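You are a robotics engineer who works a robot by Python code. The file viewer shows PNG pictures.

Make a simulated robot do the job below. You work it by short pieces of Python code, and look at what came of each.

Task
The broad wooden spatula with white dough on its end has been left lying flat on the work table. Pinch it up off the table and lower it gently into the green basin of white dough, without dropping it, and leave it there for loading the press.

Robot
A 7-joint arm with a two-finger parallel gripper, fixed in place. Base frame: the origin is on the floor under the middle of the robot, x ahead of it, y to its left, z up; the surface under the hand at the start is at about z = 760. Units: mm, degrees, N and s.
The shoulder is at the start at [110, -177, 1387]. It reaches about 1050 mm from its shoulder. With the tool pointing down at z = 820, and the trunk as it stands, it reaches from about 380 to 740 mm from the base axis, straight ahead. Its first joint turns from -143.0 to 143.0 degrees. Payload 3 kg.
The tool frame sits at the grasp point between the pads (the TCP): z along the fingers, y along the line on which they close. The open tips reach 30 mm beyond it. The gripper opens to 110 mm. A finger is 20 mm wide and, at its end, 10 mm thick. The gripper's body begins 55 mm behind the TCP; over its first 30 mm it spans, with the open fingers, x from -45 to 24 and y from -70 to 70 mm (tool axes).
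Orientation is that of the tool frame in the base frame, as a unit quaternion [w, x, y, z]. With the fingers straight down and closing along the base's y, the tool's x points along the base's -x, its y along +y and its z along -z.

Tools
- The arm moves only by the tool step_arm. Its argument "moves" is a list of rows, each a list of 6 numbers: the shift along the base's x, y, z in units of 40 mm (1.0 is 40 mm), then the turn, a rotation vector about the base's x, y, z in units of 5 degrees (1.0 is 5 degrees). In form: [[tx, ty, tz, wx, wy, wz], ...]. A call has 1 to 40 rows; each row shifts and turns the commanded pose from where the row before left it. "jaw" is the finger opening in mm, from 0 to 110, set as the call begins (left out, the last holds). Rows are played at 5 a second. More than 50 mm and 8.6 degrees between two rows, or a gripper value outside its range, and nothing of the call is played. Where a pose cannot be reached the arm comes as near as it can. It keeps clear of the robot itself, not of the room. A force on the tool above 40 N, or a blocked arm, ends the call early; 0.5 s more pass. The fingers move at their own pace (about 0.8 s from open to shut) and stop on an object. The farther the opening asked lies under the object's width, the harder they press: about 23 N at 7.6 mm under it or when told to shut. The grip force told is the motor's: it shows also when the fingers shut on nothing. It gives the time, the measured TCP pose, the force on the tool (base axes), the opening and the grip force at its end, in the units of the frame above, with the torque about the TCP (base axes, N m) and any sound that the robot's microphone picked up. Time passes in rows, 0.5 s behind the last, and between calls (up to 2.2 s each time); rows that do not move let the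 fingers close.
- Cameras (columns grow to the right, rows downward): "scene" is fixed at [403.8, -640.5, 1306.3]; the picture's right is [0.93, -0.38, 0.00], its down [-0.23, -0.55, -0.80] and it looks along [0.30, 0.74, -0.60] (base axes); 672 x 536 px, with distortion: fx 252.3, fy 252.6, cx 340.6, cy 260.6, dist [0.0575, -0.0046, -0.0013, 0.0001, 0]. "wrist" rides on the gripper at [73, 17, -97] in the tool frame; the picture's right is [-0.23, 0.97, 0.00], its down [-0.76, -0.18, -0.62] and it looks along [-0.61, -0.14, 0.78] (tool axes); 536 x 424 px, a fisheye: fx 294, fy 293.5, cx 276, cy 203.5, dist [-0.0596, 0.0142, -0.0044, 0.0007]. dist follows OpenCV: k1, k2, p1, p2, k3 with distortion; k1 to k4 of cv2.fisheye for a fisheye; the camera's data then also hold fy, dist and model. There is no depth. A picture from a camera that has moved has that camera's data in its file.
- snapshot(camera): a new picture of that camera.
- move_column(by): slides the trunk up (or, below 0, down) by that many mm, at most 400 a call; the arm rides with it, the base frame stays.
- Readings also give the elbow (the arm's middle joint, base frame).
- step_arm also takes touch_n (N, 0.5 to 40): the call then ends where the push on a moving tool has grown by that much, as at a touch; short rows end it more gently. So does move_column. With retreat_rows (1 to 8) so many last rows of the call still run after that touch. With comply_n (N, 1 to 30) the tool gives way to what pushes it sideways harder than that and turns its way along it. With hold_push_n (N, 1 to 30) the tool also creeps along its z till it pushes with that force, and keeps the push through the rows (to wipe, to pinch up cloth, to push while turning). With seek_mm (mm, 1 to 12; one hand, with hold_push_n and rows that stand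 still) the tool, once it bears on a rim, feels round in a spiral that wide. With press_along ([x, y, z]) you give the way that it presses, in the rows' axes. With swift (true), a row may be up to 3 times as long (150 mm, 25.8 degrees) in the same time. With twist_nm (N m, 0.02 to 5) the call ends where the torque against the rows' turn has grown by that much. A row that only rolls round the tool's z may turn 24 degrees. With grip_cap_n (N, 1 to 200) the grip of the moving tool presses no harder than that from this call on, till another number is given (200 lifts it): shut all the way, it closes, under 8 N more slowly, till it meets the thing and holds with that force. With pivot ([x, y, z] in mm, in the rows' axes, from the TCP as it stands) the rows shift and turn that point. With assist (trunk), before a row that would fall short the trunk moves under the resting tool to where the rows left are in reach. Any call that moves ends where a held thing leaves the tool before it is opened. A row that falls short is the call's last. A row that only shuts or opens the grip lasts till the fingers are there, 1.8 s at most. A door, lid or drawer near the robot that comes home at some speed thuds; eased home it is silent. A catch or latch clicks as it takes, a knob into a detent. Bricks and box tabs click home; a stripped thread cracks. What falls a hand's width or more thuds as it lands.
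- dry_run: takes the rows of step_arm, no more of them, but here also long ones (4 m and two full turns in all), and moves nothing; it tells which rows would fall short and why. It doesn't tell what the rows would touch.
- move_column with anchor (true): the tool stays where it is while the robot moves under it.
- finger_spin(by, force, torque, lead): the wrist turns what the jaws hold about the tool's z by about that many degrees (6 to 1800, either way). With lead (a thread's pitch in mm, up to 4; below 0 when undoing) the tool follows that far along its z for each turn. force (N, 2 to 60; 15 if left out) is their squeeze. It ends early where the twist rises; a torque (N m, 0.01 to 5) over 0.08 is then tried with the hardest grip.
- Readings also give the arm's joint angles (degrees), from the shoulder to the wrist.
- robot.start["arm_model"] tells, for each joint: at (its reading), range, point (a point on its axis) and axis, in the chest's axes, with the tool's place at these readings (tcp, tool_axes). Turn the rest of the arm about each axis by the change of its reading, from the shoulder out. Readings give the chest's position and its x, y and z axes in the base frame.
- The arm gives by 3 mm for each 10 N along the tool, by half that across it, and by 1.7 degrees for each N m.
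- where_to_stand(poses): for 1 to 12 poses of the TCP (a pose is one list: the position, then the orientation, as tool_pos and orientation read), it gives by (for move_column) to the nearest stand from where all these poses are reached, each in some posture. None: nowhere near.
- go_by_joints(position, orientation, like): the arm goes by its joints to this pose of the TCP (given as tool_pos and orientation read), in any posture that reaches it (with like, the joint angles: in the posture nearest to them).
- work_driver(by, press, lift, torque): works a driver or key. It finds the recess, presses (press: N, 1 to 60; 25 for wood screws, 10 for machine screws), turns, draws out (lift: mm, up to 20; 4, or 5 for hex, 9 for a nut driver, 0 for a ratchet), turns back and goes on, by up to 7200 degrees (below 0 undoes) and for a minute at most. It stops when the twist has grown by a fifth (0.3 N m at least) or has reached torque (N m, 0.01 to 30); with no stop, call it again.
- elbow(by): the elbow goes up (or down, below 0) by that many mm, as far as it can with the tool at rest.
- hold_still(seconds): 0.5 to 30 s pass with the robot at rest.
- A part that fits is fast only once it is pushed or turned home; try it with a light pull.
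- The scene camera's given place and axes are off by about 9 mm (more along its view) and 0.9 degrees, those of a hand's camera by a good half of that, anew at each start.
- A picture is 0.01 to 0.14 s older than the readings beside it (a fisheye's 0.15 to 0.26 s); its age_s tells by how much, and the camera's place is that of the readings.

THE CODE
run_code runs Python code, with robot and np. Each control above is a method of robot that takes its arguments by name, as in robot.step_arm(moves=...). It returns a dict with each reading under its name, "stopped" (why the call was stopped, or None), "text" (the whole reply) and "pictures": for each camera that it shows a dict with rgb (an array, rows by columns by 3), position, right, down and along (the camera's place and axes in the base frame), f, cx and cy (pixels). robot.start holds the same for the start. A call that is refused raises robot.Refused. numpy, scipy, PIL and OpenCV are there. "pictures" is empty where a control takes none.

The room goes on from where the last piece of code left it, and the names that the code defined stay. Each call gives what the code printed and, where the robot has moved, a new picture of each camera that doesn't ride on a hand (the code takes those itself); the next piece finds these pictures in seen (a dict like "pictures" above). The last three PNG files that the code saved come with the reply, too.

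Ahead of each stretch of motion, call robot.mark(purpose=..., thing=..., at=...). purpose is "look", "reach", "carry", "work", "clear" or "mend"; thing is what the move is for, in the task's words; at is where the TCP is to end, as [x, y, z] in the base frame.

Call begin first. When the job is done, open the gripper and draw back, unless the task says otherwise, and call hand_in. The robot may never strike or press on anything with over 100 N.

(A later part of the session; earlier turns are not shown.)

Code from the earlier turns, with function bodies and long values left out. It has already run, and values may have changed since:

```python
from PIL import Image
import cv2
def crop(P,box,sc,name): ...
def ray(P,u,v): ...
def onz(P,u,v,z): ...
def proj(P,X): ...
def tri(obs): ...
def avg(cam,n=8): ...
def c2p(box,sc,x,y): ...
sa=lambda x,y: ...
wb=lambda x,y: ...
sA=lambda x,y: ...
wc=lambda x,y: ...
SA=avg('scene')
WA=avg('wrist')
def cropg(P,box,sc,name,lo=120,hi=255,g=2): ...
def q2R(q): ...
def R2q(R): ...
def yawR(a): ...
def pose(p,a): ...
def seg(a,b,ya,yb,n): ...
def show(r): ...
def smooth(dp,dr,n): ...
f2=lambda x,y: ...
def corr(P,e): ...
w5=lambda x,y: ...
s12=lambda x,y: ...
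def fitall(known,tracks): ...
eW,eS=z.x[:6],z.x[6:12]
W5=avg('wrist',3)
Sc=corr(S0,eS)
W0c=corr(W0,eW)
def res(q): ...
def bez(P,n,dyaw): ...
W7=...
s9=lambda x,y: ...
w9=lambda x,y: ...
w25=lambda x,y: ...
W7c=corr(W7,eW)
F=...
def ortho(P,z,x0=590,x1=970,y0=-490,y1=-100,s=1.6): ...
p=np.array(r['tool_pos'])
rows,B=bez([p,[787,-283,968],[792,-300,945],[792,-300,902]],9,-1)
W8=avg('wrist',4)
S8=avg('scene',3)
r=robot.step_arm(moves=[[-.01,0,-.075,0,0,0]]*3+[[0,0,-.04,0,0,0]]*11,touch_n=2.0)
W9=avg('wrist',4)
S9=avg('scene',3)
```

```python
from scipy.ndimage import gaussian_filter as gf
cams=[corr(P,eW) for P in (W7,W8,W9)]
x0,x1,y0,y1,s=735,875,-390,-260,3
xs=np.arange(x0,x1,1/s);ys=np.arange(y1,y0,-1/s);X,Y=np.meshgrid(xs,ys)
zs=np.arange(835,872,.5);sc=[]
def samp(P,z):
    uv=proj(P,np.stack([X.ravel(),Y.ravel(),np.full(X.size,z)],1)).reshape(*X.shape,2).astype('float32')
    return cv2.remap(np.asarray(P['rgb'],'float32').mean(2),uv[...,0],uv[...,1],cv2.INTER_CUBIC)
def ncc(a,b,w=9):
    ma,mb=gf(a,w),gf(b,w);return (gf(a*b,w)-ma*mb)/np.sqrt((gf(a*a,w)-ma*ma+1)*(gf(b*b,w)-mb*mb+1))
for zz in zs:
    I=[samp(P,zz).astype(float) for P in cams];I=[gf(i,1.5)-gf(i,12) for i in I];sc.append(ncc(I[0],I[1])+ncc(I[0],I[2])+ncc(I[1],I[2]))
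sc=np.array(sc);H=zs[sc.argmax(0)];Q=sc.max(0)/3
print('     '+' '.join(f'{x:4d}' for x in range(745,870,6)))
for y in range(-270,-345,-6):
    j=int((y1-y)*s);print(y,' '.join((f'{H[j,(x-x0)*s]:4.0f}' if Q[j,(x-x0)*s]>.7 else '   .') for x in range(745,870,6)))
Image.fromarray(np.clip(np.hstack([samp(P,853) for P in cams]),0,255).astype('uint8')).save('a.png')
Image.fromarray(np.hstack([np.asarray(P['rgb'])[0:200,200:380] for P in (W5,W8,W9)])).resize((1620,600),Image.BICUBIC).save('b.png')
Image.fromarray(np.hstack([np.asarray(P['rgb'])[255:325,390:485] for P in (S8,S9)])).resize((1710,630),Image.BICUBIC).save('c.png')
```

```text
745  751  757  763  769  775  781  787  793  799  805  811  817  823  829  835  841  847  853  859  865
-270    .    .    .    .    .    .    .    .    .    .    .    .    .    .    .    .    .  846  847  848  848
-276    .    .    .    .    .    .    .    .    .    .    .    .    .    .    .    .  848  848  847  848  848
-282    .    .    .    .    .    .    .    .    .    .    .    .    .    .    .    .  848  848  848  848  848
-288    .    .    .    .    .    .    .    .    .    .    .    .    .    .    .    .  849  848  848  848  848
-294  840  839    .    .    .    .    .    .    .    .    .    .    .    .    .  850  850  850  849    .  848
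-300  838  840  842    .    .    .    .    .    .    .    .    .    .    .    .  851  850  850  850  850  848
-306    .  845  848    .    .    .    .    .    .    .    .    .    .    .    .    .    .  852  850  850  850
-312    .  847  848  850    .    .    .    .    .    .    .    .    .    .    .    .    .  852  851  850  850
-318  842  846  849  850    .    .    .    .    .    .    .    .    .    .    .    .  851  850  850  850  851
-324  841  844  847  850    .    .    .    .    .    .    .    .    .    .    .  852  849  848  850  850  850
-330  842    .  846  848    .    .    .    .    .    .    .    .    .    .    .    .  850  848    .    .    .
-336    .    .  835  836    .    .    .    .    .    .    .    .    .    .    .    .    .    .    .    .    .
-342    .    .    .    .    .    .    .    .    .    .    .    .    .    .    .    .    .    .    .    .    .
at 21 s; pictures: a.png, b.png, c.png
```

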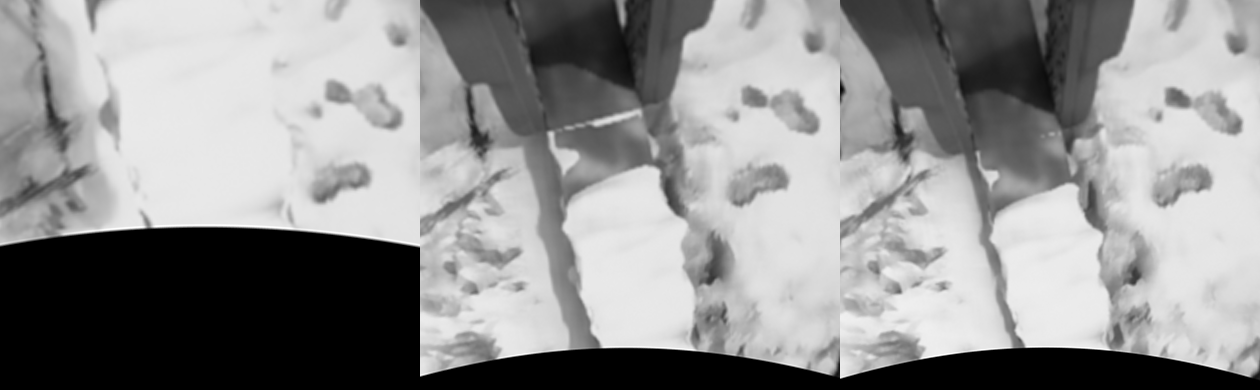

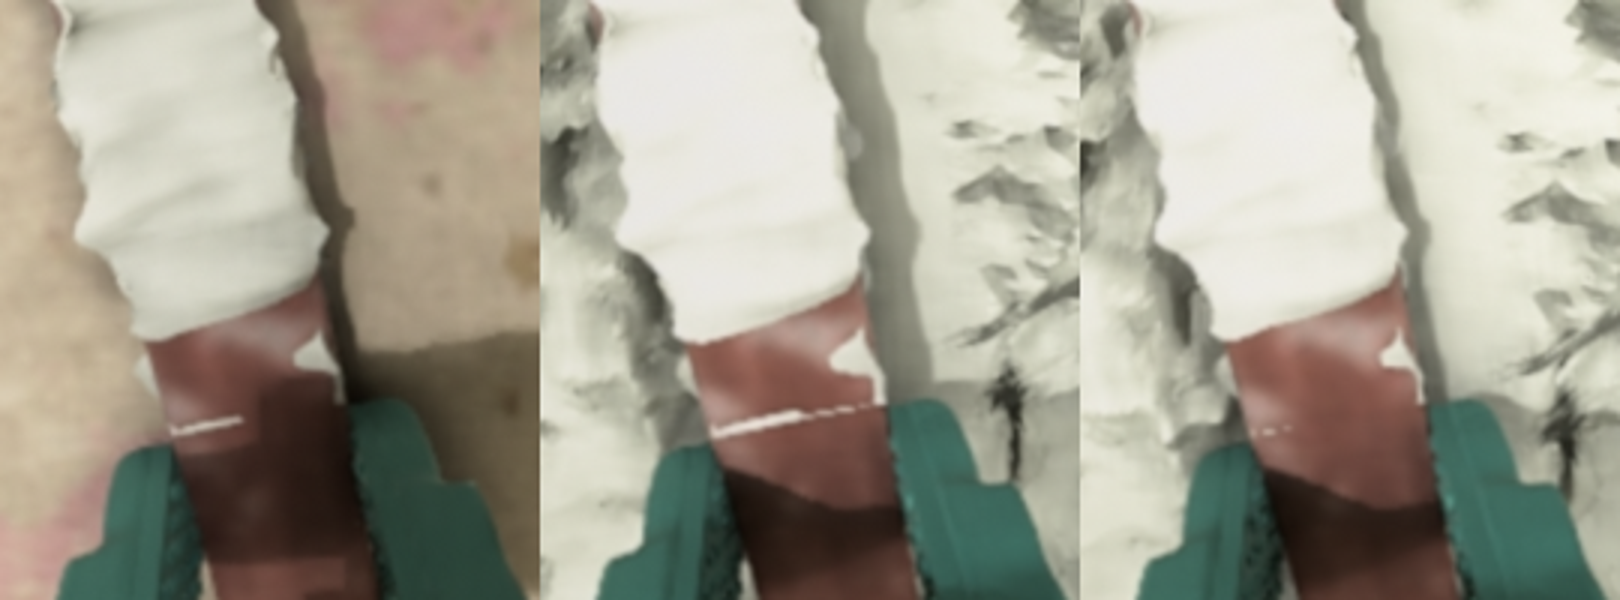

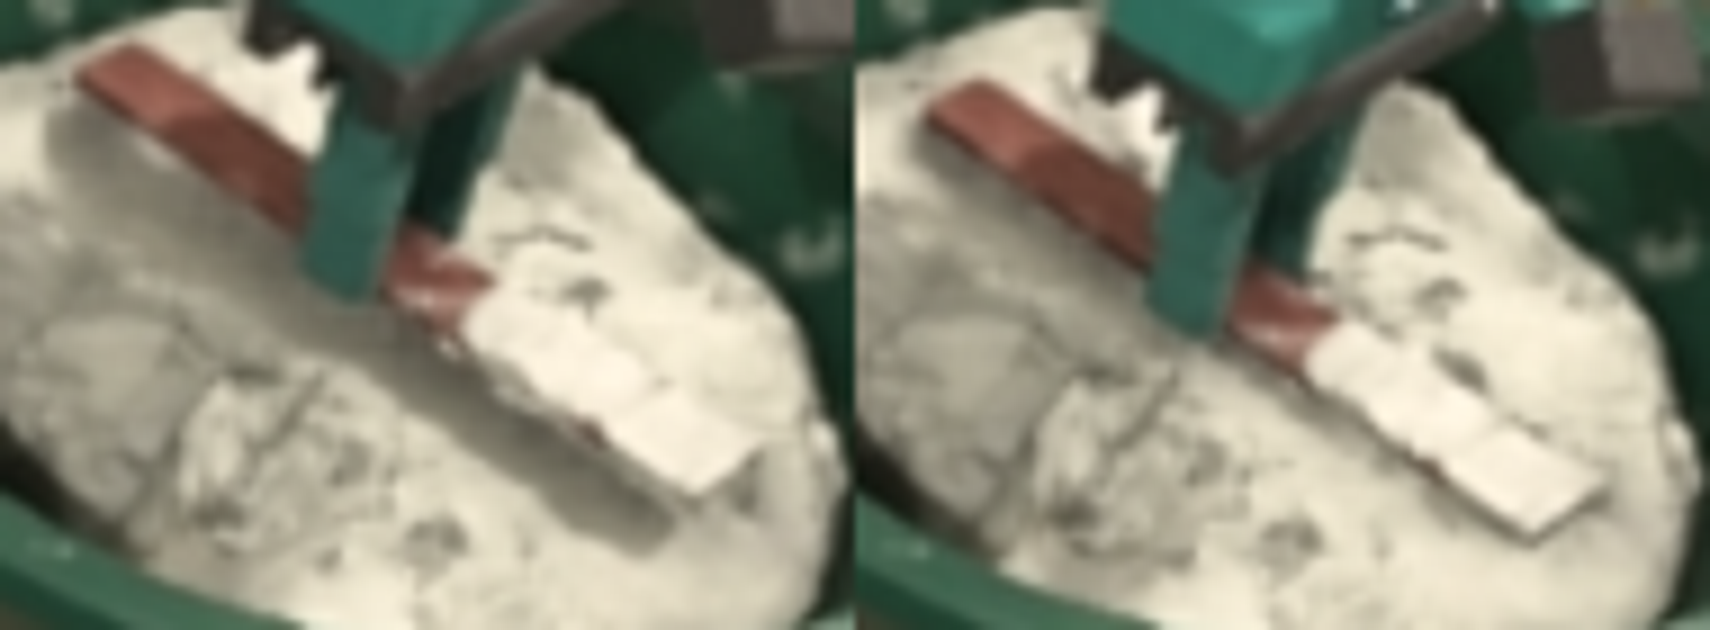

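```python
r=robot.step_arm(moves=[[0,0,-.02,0,0,0]]*6,touch_n=3.0); show(r)
W10=avg('wrist',4);S10=avg('scene',4)
Image.fromarray(np.hstack([np.asarray(P['rgb'])[0:270,200:380] for P in (W8,W9,W10)])).resize((1620,810),Image.BICUBIC).save('b.png')
Image.fromarray(np.hstack([np.asarray(P['rgb'])[255:325,390:485] for P in (S9,S10)])).resize((1710,630),Image.BICUBIC).save('c.png')
```

```text
{'stopped': "stopped in row 4: the force on the tool changed by as much as was asked; the commanded pose now lies on the row's line, as far along as the tool got", 't': 22.4, 'tool_pos': [790.6, -300.5, 886.9], 'orientation': [-0.001, 0.786, -0.618, -0.001], 'contact_force': [0.3, -0.4, 2.6], 'ft_torque': [-0.03, -0.05, 0.01], 'finger_gap': 26.7, 'finger_force': 23.0, 'joint angles': [26.7, 32.0, -11.3, 0.0, 2.3, -31.8, -107.8], 'elbow': [573.6, -281.8, 1157.4]}
at 22 s; pictures: scene, b.png, c.png
```

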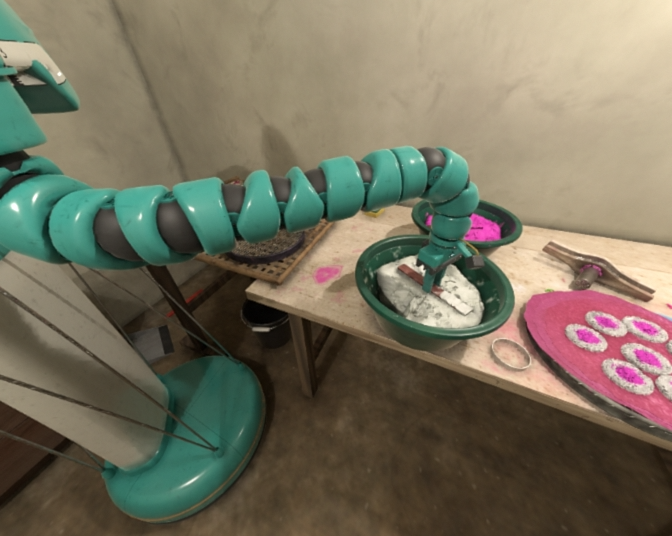

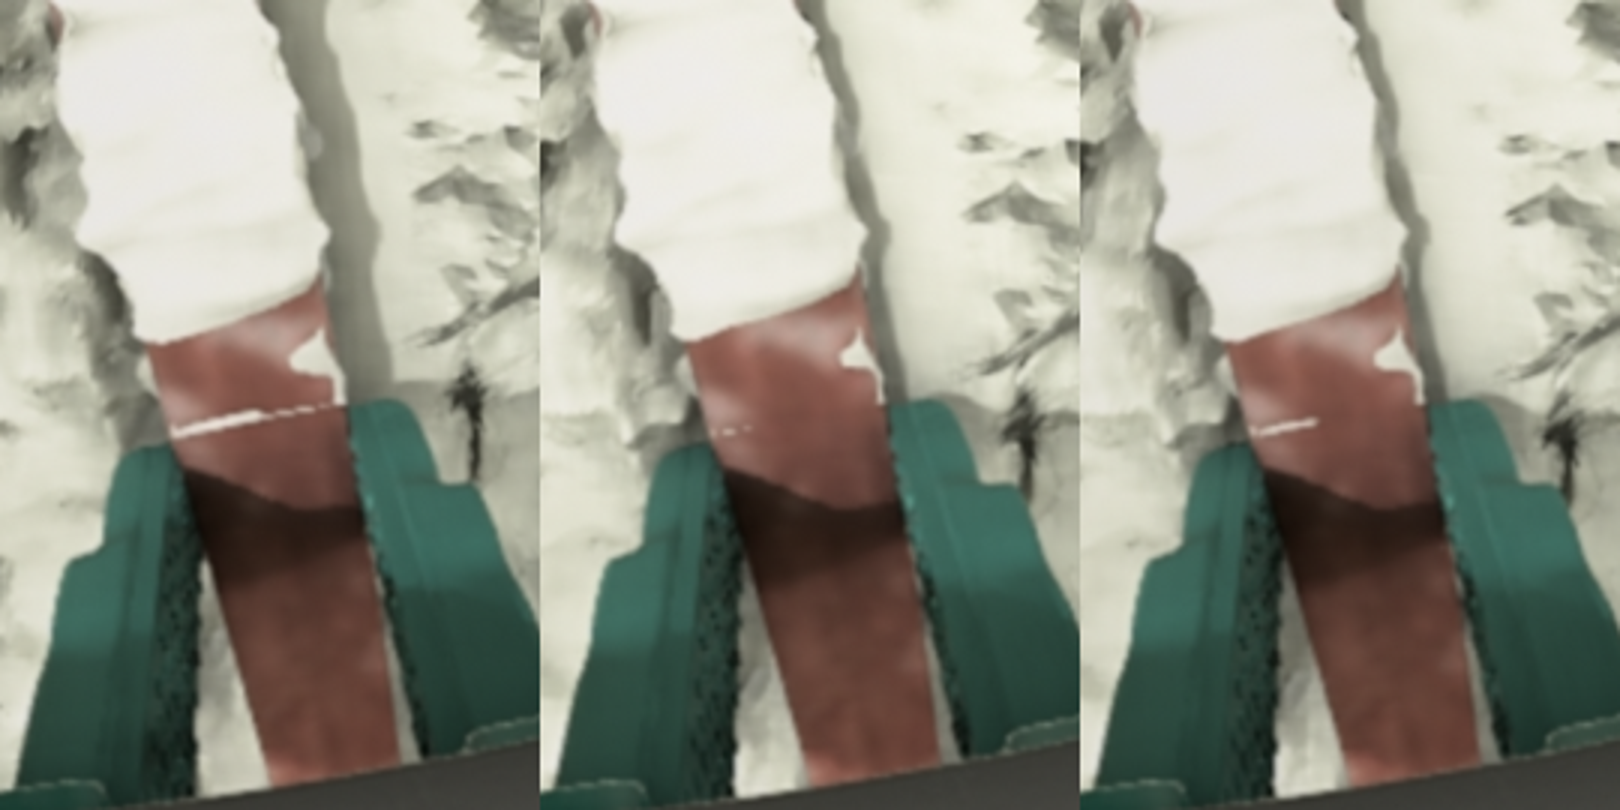

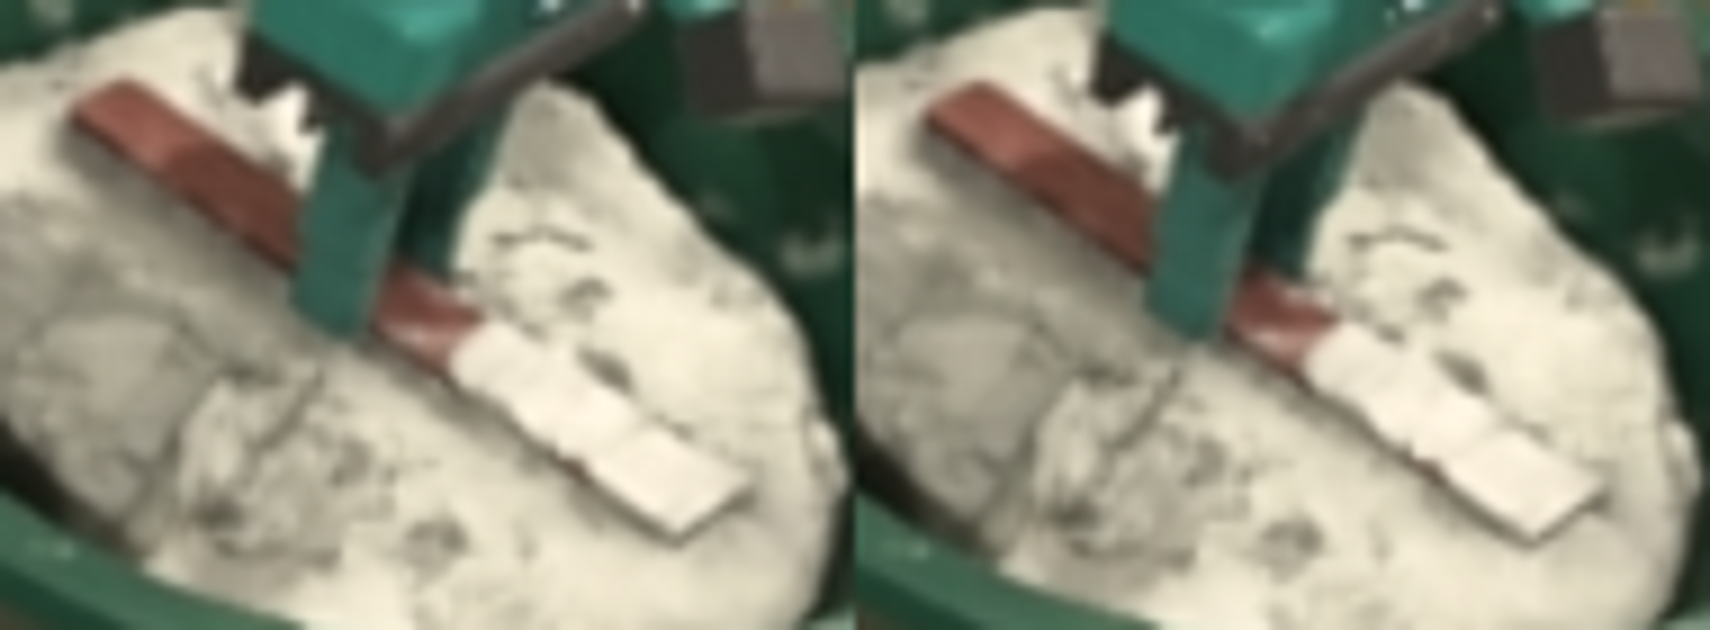

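```python
robot.mark(purpose='carry',thing='broad wooden spatula',at=[784,-302,883])
r=robot.step_arm(moves=[[-.04,-.01,.02,0,0,0],[-.07,-.017,0,0,0,0],[-.06,-.015,-.015,0,0,0]]+[[0,0,-.025,0,0,0]]*8,touch_n=3.0); show(r)
W11=avg('wrist',4);S11=avg('scene',4)
Image.fromarray(np.hstack([np.asarray(P['rgb'])[0:270,200:380] for P in (W8,W10,W11)])).resize((1620,810),Image.BICUBIC).save('b.png')
Image.fromarray(np.hstack([np.asarray(P['rgb'])[255:325,390:485] for P in (S10,S11)])).resize((1710,630),Image.BICUBIC).save('c.png')
```

```text
{'stopped': "stopped in row 6: the force on the tool changed by as much as was asked; the commanded pose now lies on the row's line, as far along as the tool got", 't': 24.2, 'tool_pos': [784.8, -301.5, 885.0], 'orientation': [-0.001, 0.786, -0.618, -0.001], 'contact_force': [-0.3, 0.7, 0.9], 'ft_torque': [-0.07, -0.01, -0.03], 'finger_gap': 26.7, 'finger_force': 22.7, 'joint angles': [31.4, 32.7, -14.4, -1.1, 3.9, -30.9, -106.5], 'elbow': [567.9, -289.9, 1164.6]}
at 24 s; pictures: scene, b.png, c.png
```

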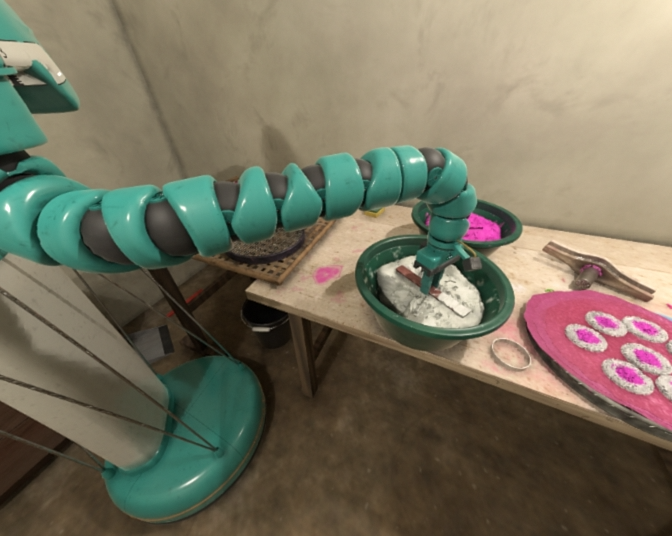

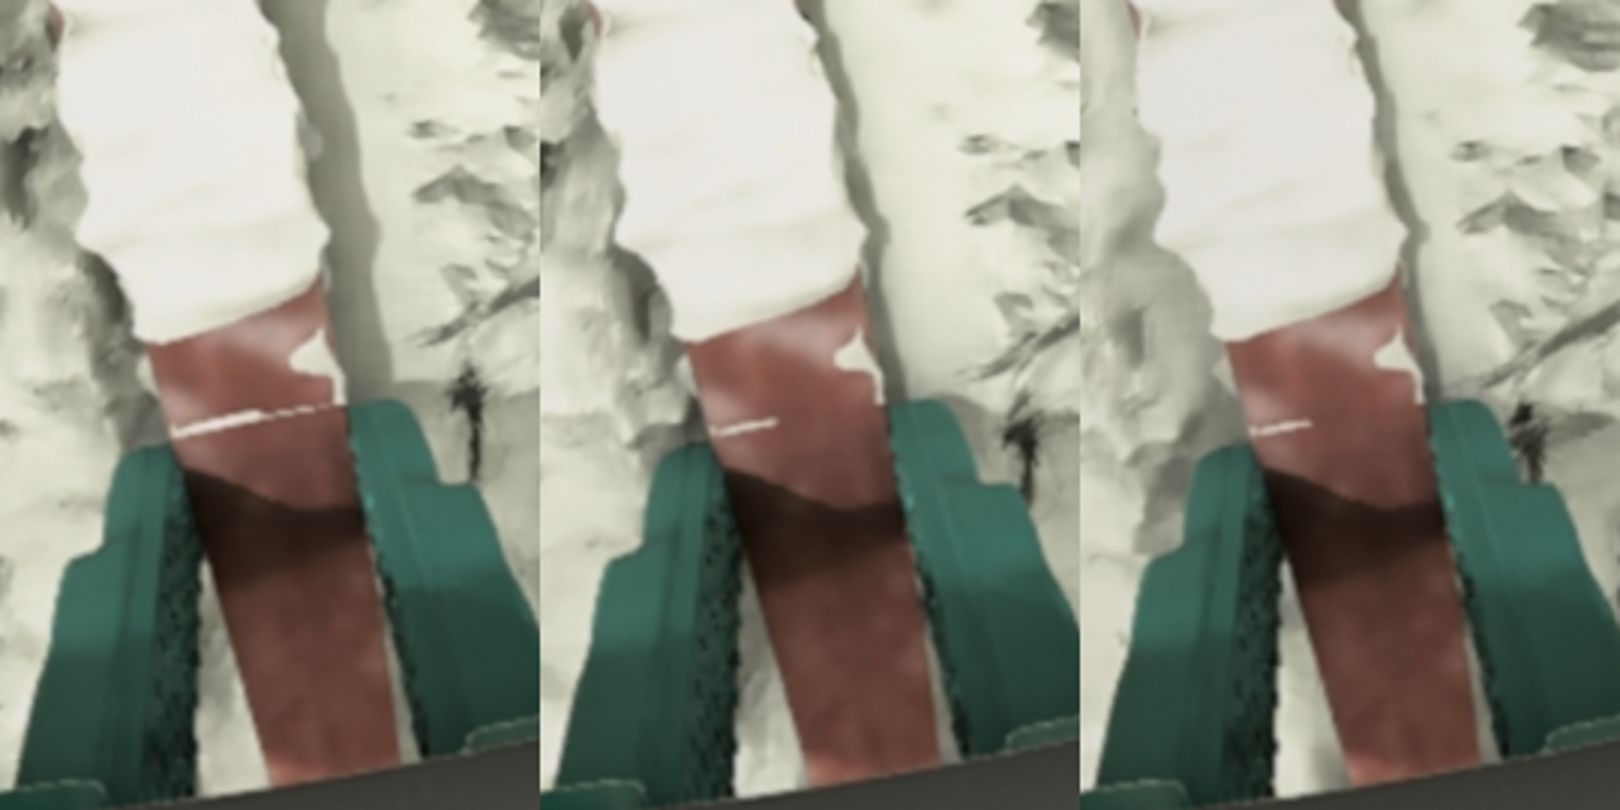

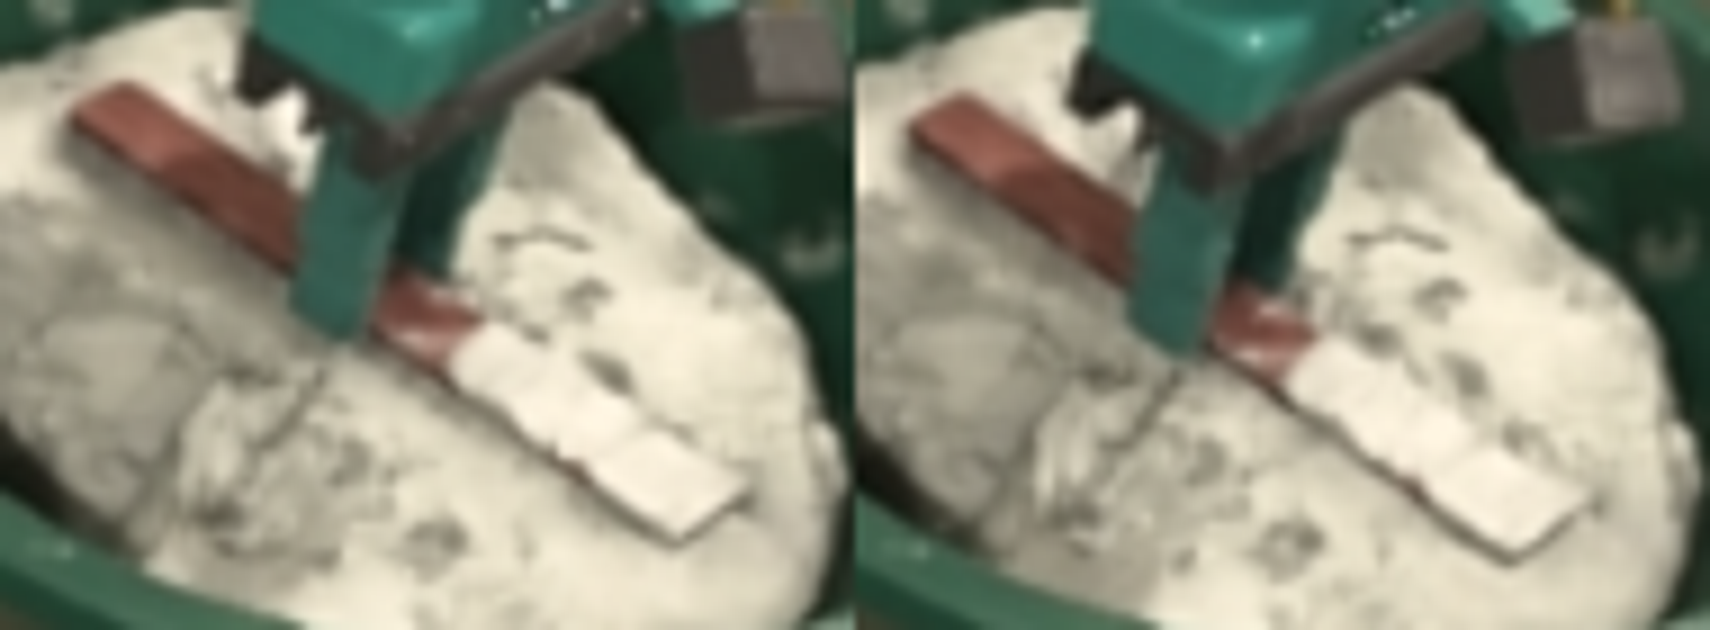

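```python
robot.mark(purpose='clear',thing='broad wooden spatula',at=[785,-301,1030])
r=robot.step_arm(moves=[[0]*6]*2,jaw=38); show(r); print(r['text'])
W12=avg('wrist',4);S12=avg('scene',4)
Image.fromarray(np.hstack([np.asarray(P['rgb'])[0:270,200:380] for P in (W11,W12)])).resize((1080,810),Image.BICUBIC).save('b.png')
Image.fromarray(np.hstack([np.asarray(P['rgb'])[255:325,390:485] for P in (S11,S12)])).resize((1710,630),Image.BICUBIC).save('c.png')
```

```text
{'stopped': None, 't': 25.2, 'tool_pos': [784.0, -301.8, 885.0], 'orientation': [0.002, 0.786, -0.618, -0.002], 'contact_force': [-4.1, -0.4, 2.5], 'ft_torque': [0.0, 0.07, -0.01], 'finger_gap': 37.0, 'finger_force': 0.0, 'joint angles': [31.3, 32.7, -14.3, -1.1, 3.8, -31.0, -106.4], 'elbow': [567.9, -289.9, 1164.6]}
t: 25.2
tool_pos: [784.0, -301.8, 885.0]
orientation: [0.002, 0.786, -0.618, -0.002]
contact_force: [-4.1, -0.4, 2.5]
mean force: [-2.82, -0.56, 1.85]
ft_torque: [0.0, 0.07, -0.01]
finger_gap: 37.0
finger_force: 0.0
joint angles: [31.3, 32.7, -14.3, -1.1, 3.8, -31.0, -106.4]
elbow: [567.9, -289.9, 1164.6]
joints allow a turn about the tool's z of: [290.0, -60.0]
trunk travel left (down, up): [-594.0, 296.0]
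chest position: [2.5, -2.6, 1202.2]
chest axes: [[1.0, -0.0001, -0.0019], [0.0001, 1.0, 0.002], [0.0019, -0.002, 1.0]]
at 25 s; pictures: scene, b.png, c.png
```

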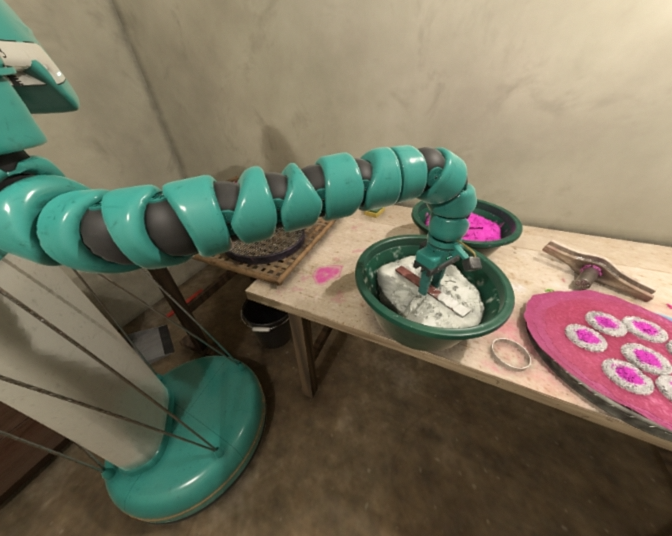

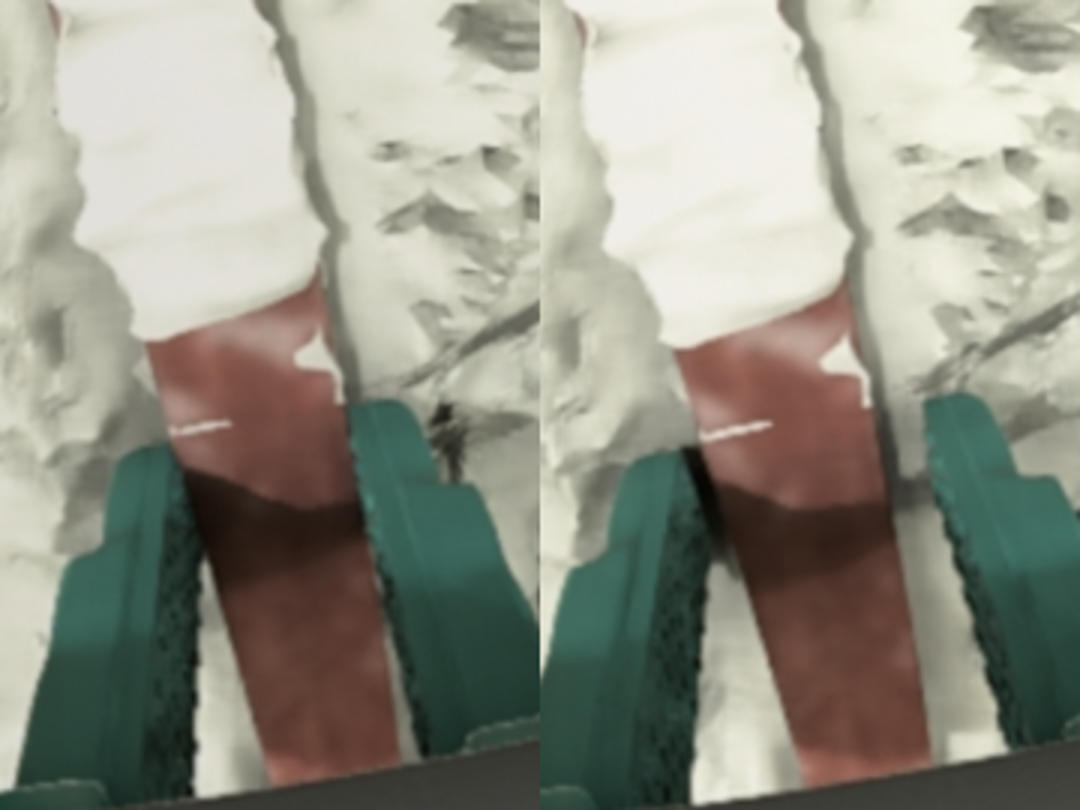

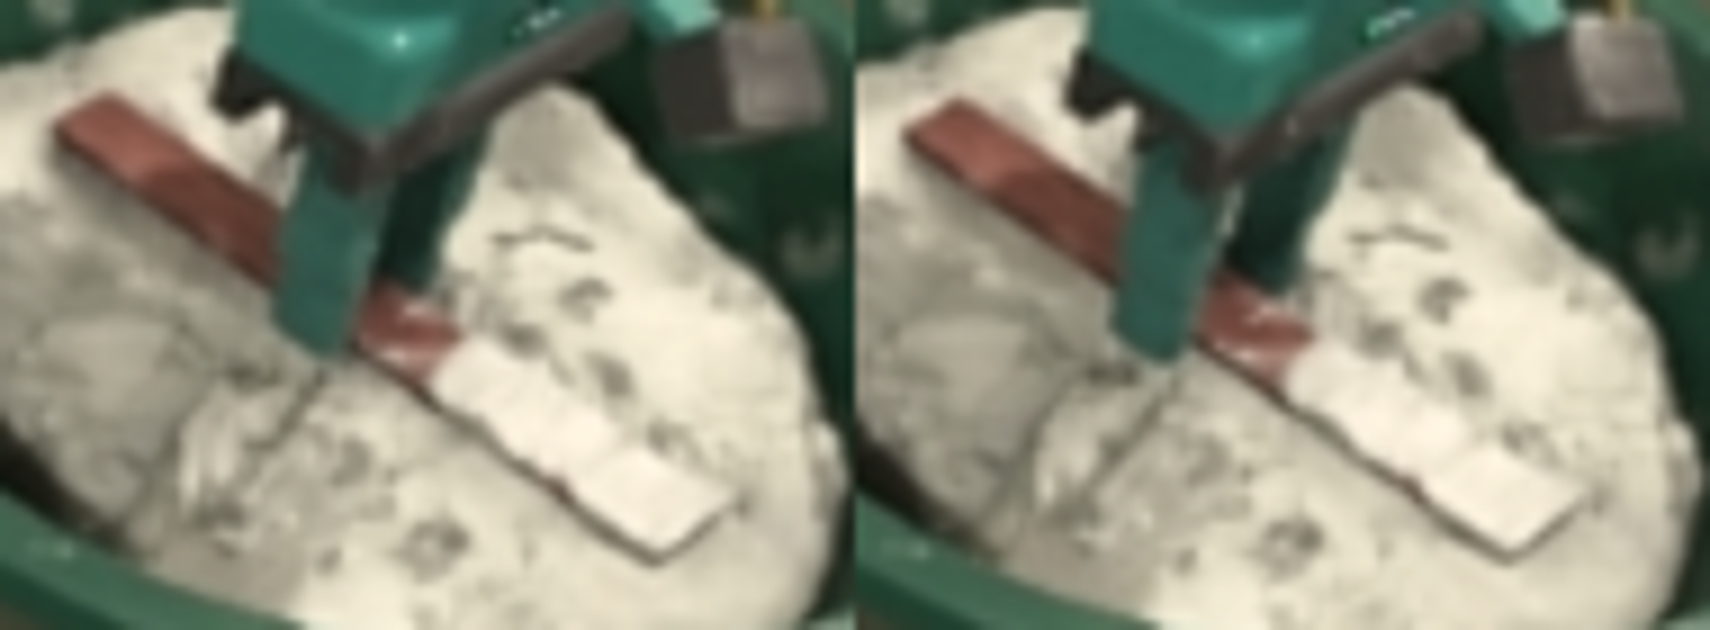

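```python
rows1=[[0,0,.1,0,0,0],[0,0,.25,0,0,0],[0,0,.3,0,0,0]]
rows2=[[0,0,.5,0,0,0],[0,0,.7,0,0,0],[0,0,.7,0,0,0],[0,0,.6,0,0,0],[0,0,.4,0,0,0],[0,0,.1,0,0,0]]
d=robot.dry_run(moves=rows1+rows2);print(d['text'])
r=robot.step_arm(moves=rows1); show(r)
if r['stopped'] is None and 'every row' in d['text']:
    r=robot.step_arm(moves=rows2,jaw=80); show(r)
W13=avg('wrist',3);S13=avg('scene',3)
crop(W13,(0,0,536,424),2,'a.png');crop(S13,(290,180,540,370),5,'b.png')
```

```text
every row is in reach
{'stopped': None, 't': 26.3, 'tool_pos': [784.3, -300.1, 909.6], 'orientation': [-0.001, 0.787, -0.617, -0.002], 'contact_force': [0.3, -0.4, 0.3], 'ft_torque': [0.02, 0.01, -0.02], 'finger_gap': 38.2, 'finger_force': 0.0, 'joint angles': [31.7, 33.3, -14.6, -0.7, 4.9, -32.0, -106.2], 'elbow': [566.7, -291.7, 1178.3]}
{'stopped': None, 't': 27.8, 'tool_pos': [785.9, -301.8, 1030.8], 'orientation': [-0.002, 0.787, -0.618, 0.0], 'contact_force': [0.5, 0.5, 1.0], 'ft_torque': [-0.04, 0.0, 0.0], 'finger_gap': 79.9, 'finger_force': 0.1, 'joint angles': [24.2, 36.2, -9.0, 0.8, 6.0, -36.8, -108.7], 'elbow': [562.2, -281.8, 1253.2]}
at 28 s; pictures: scene, a.png, b.png
```

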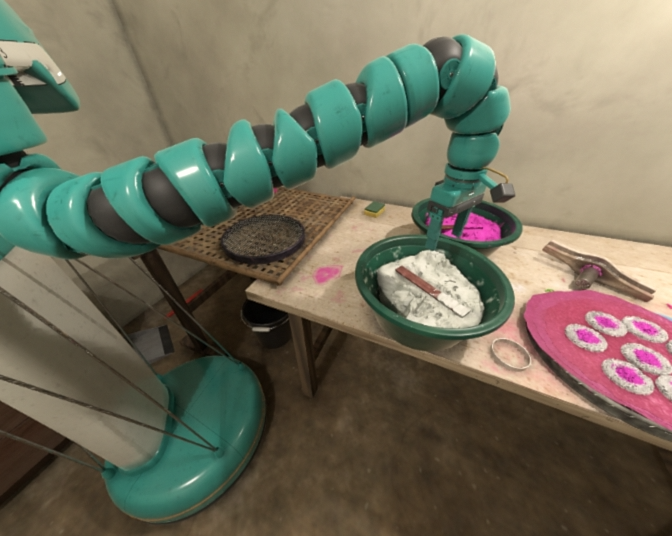

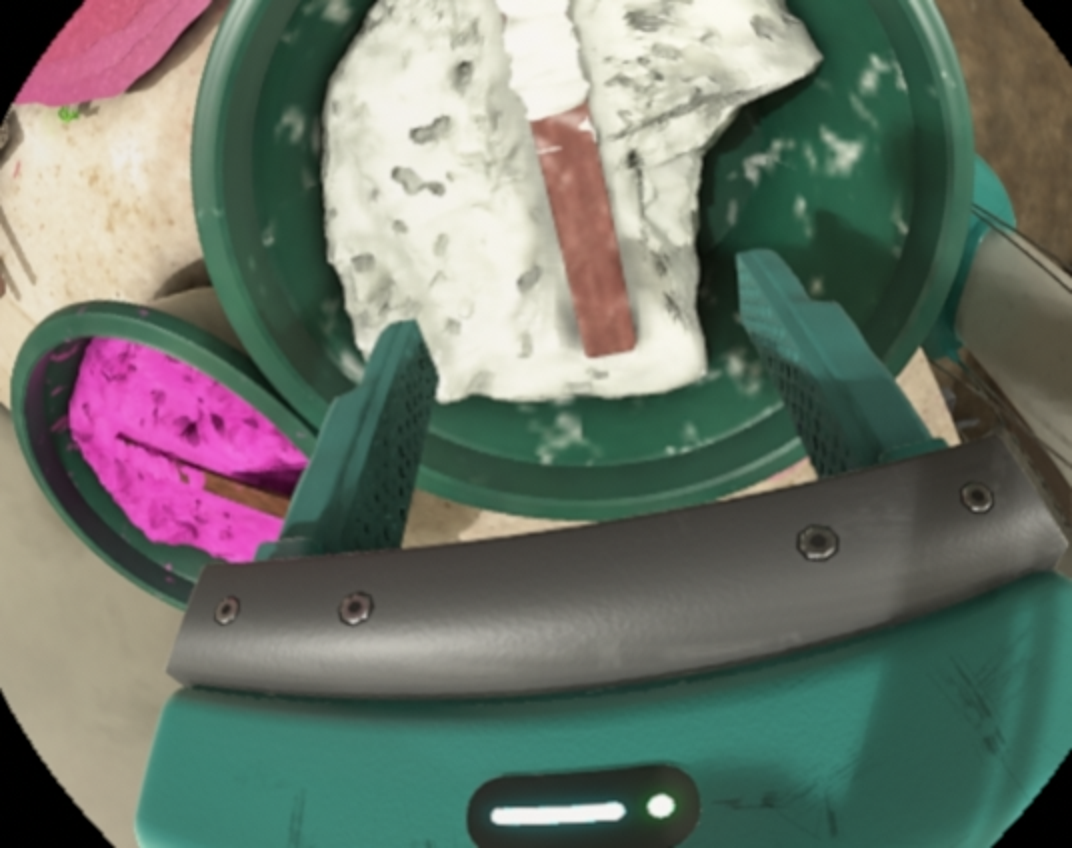

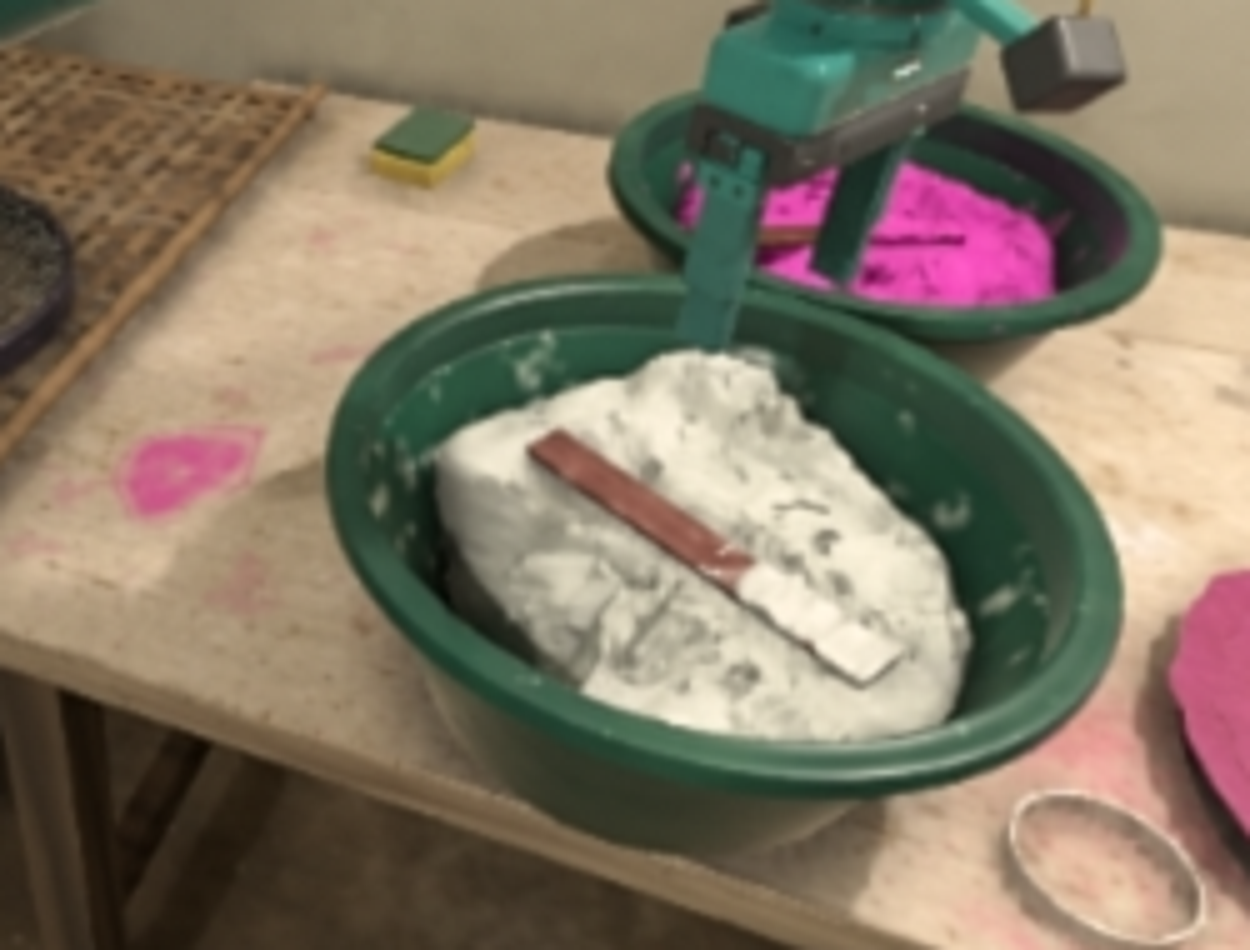

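Request:
hand_in()

```text
Handed in.
```

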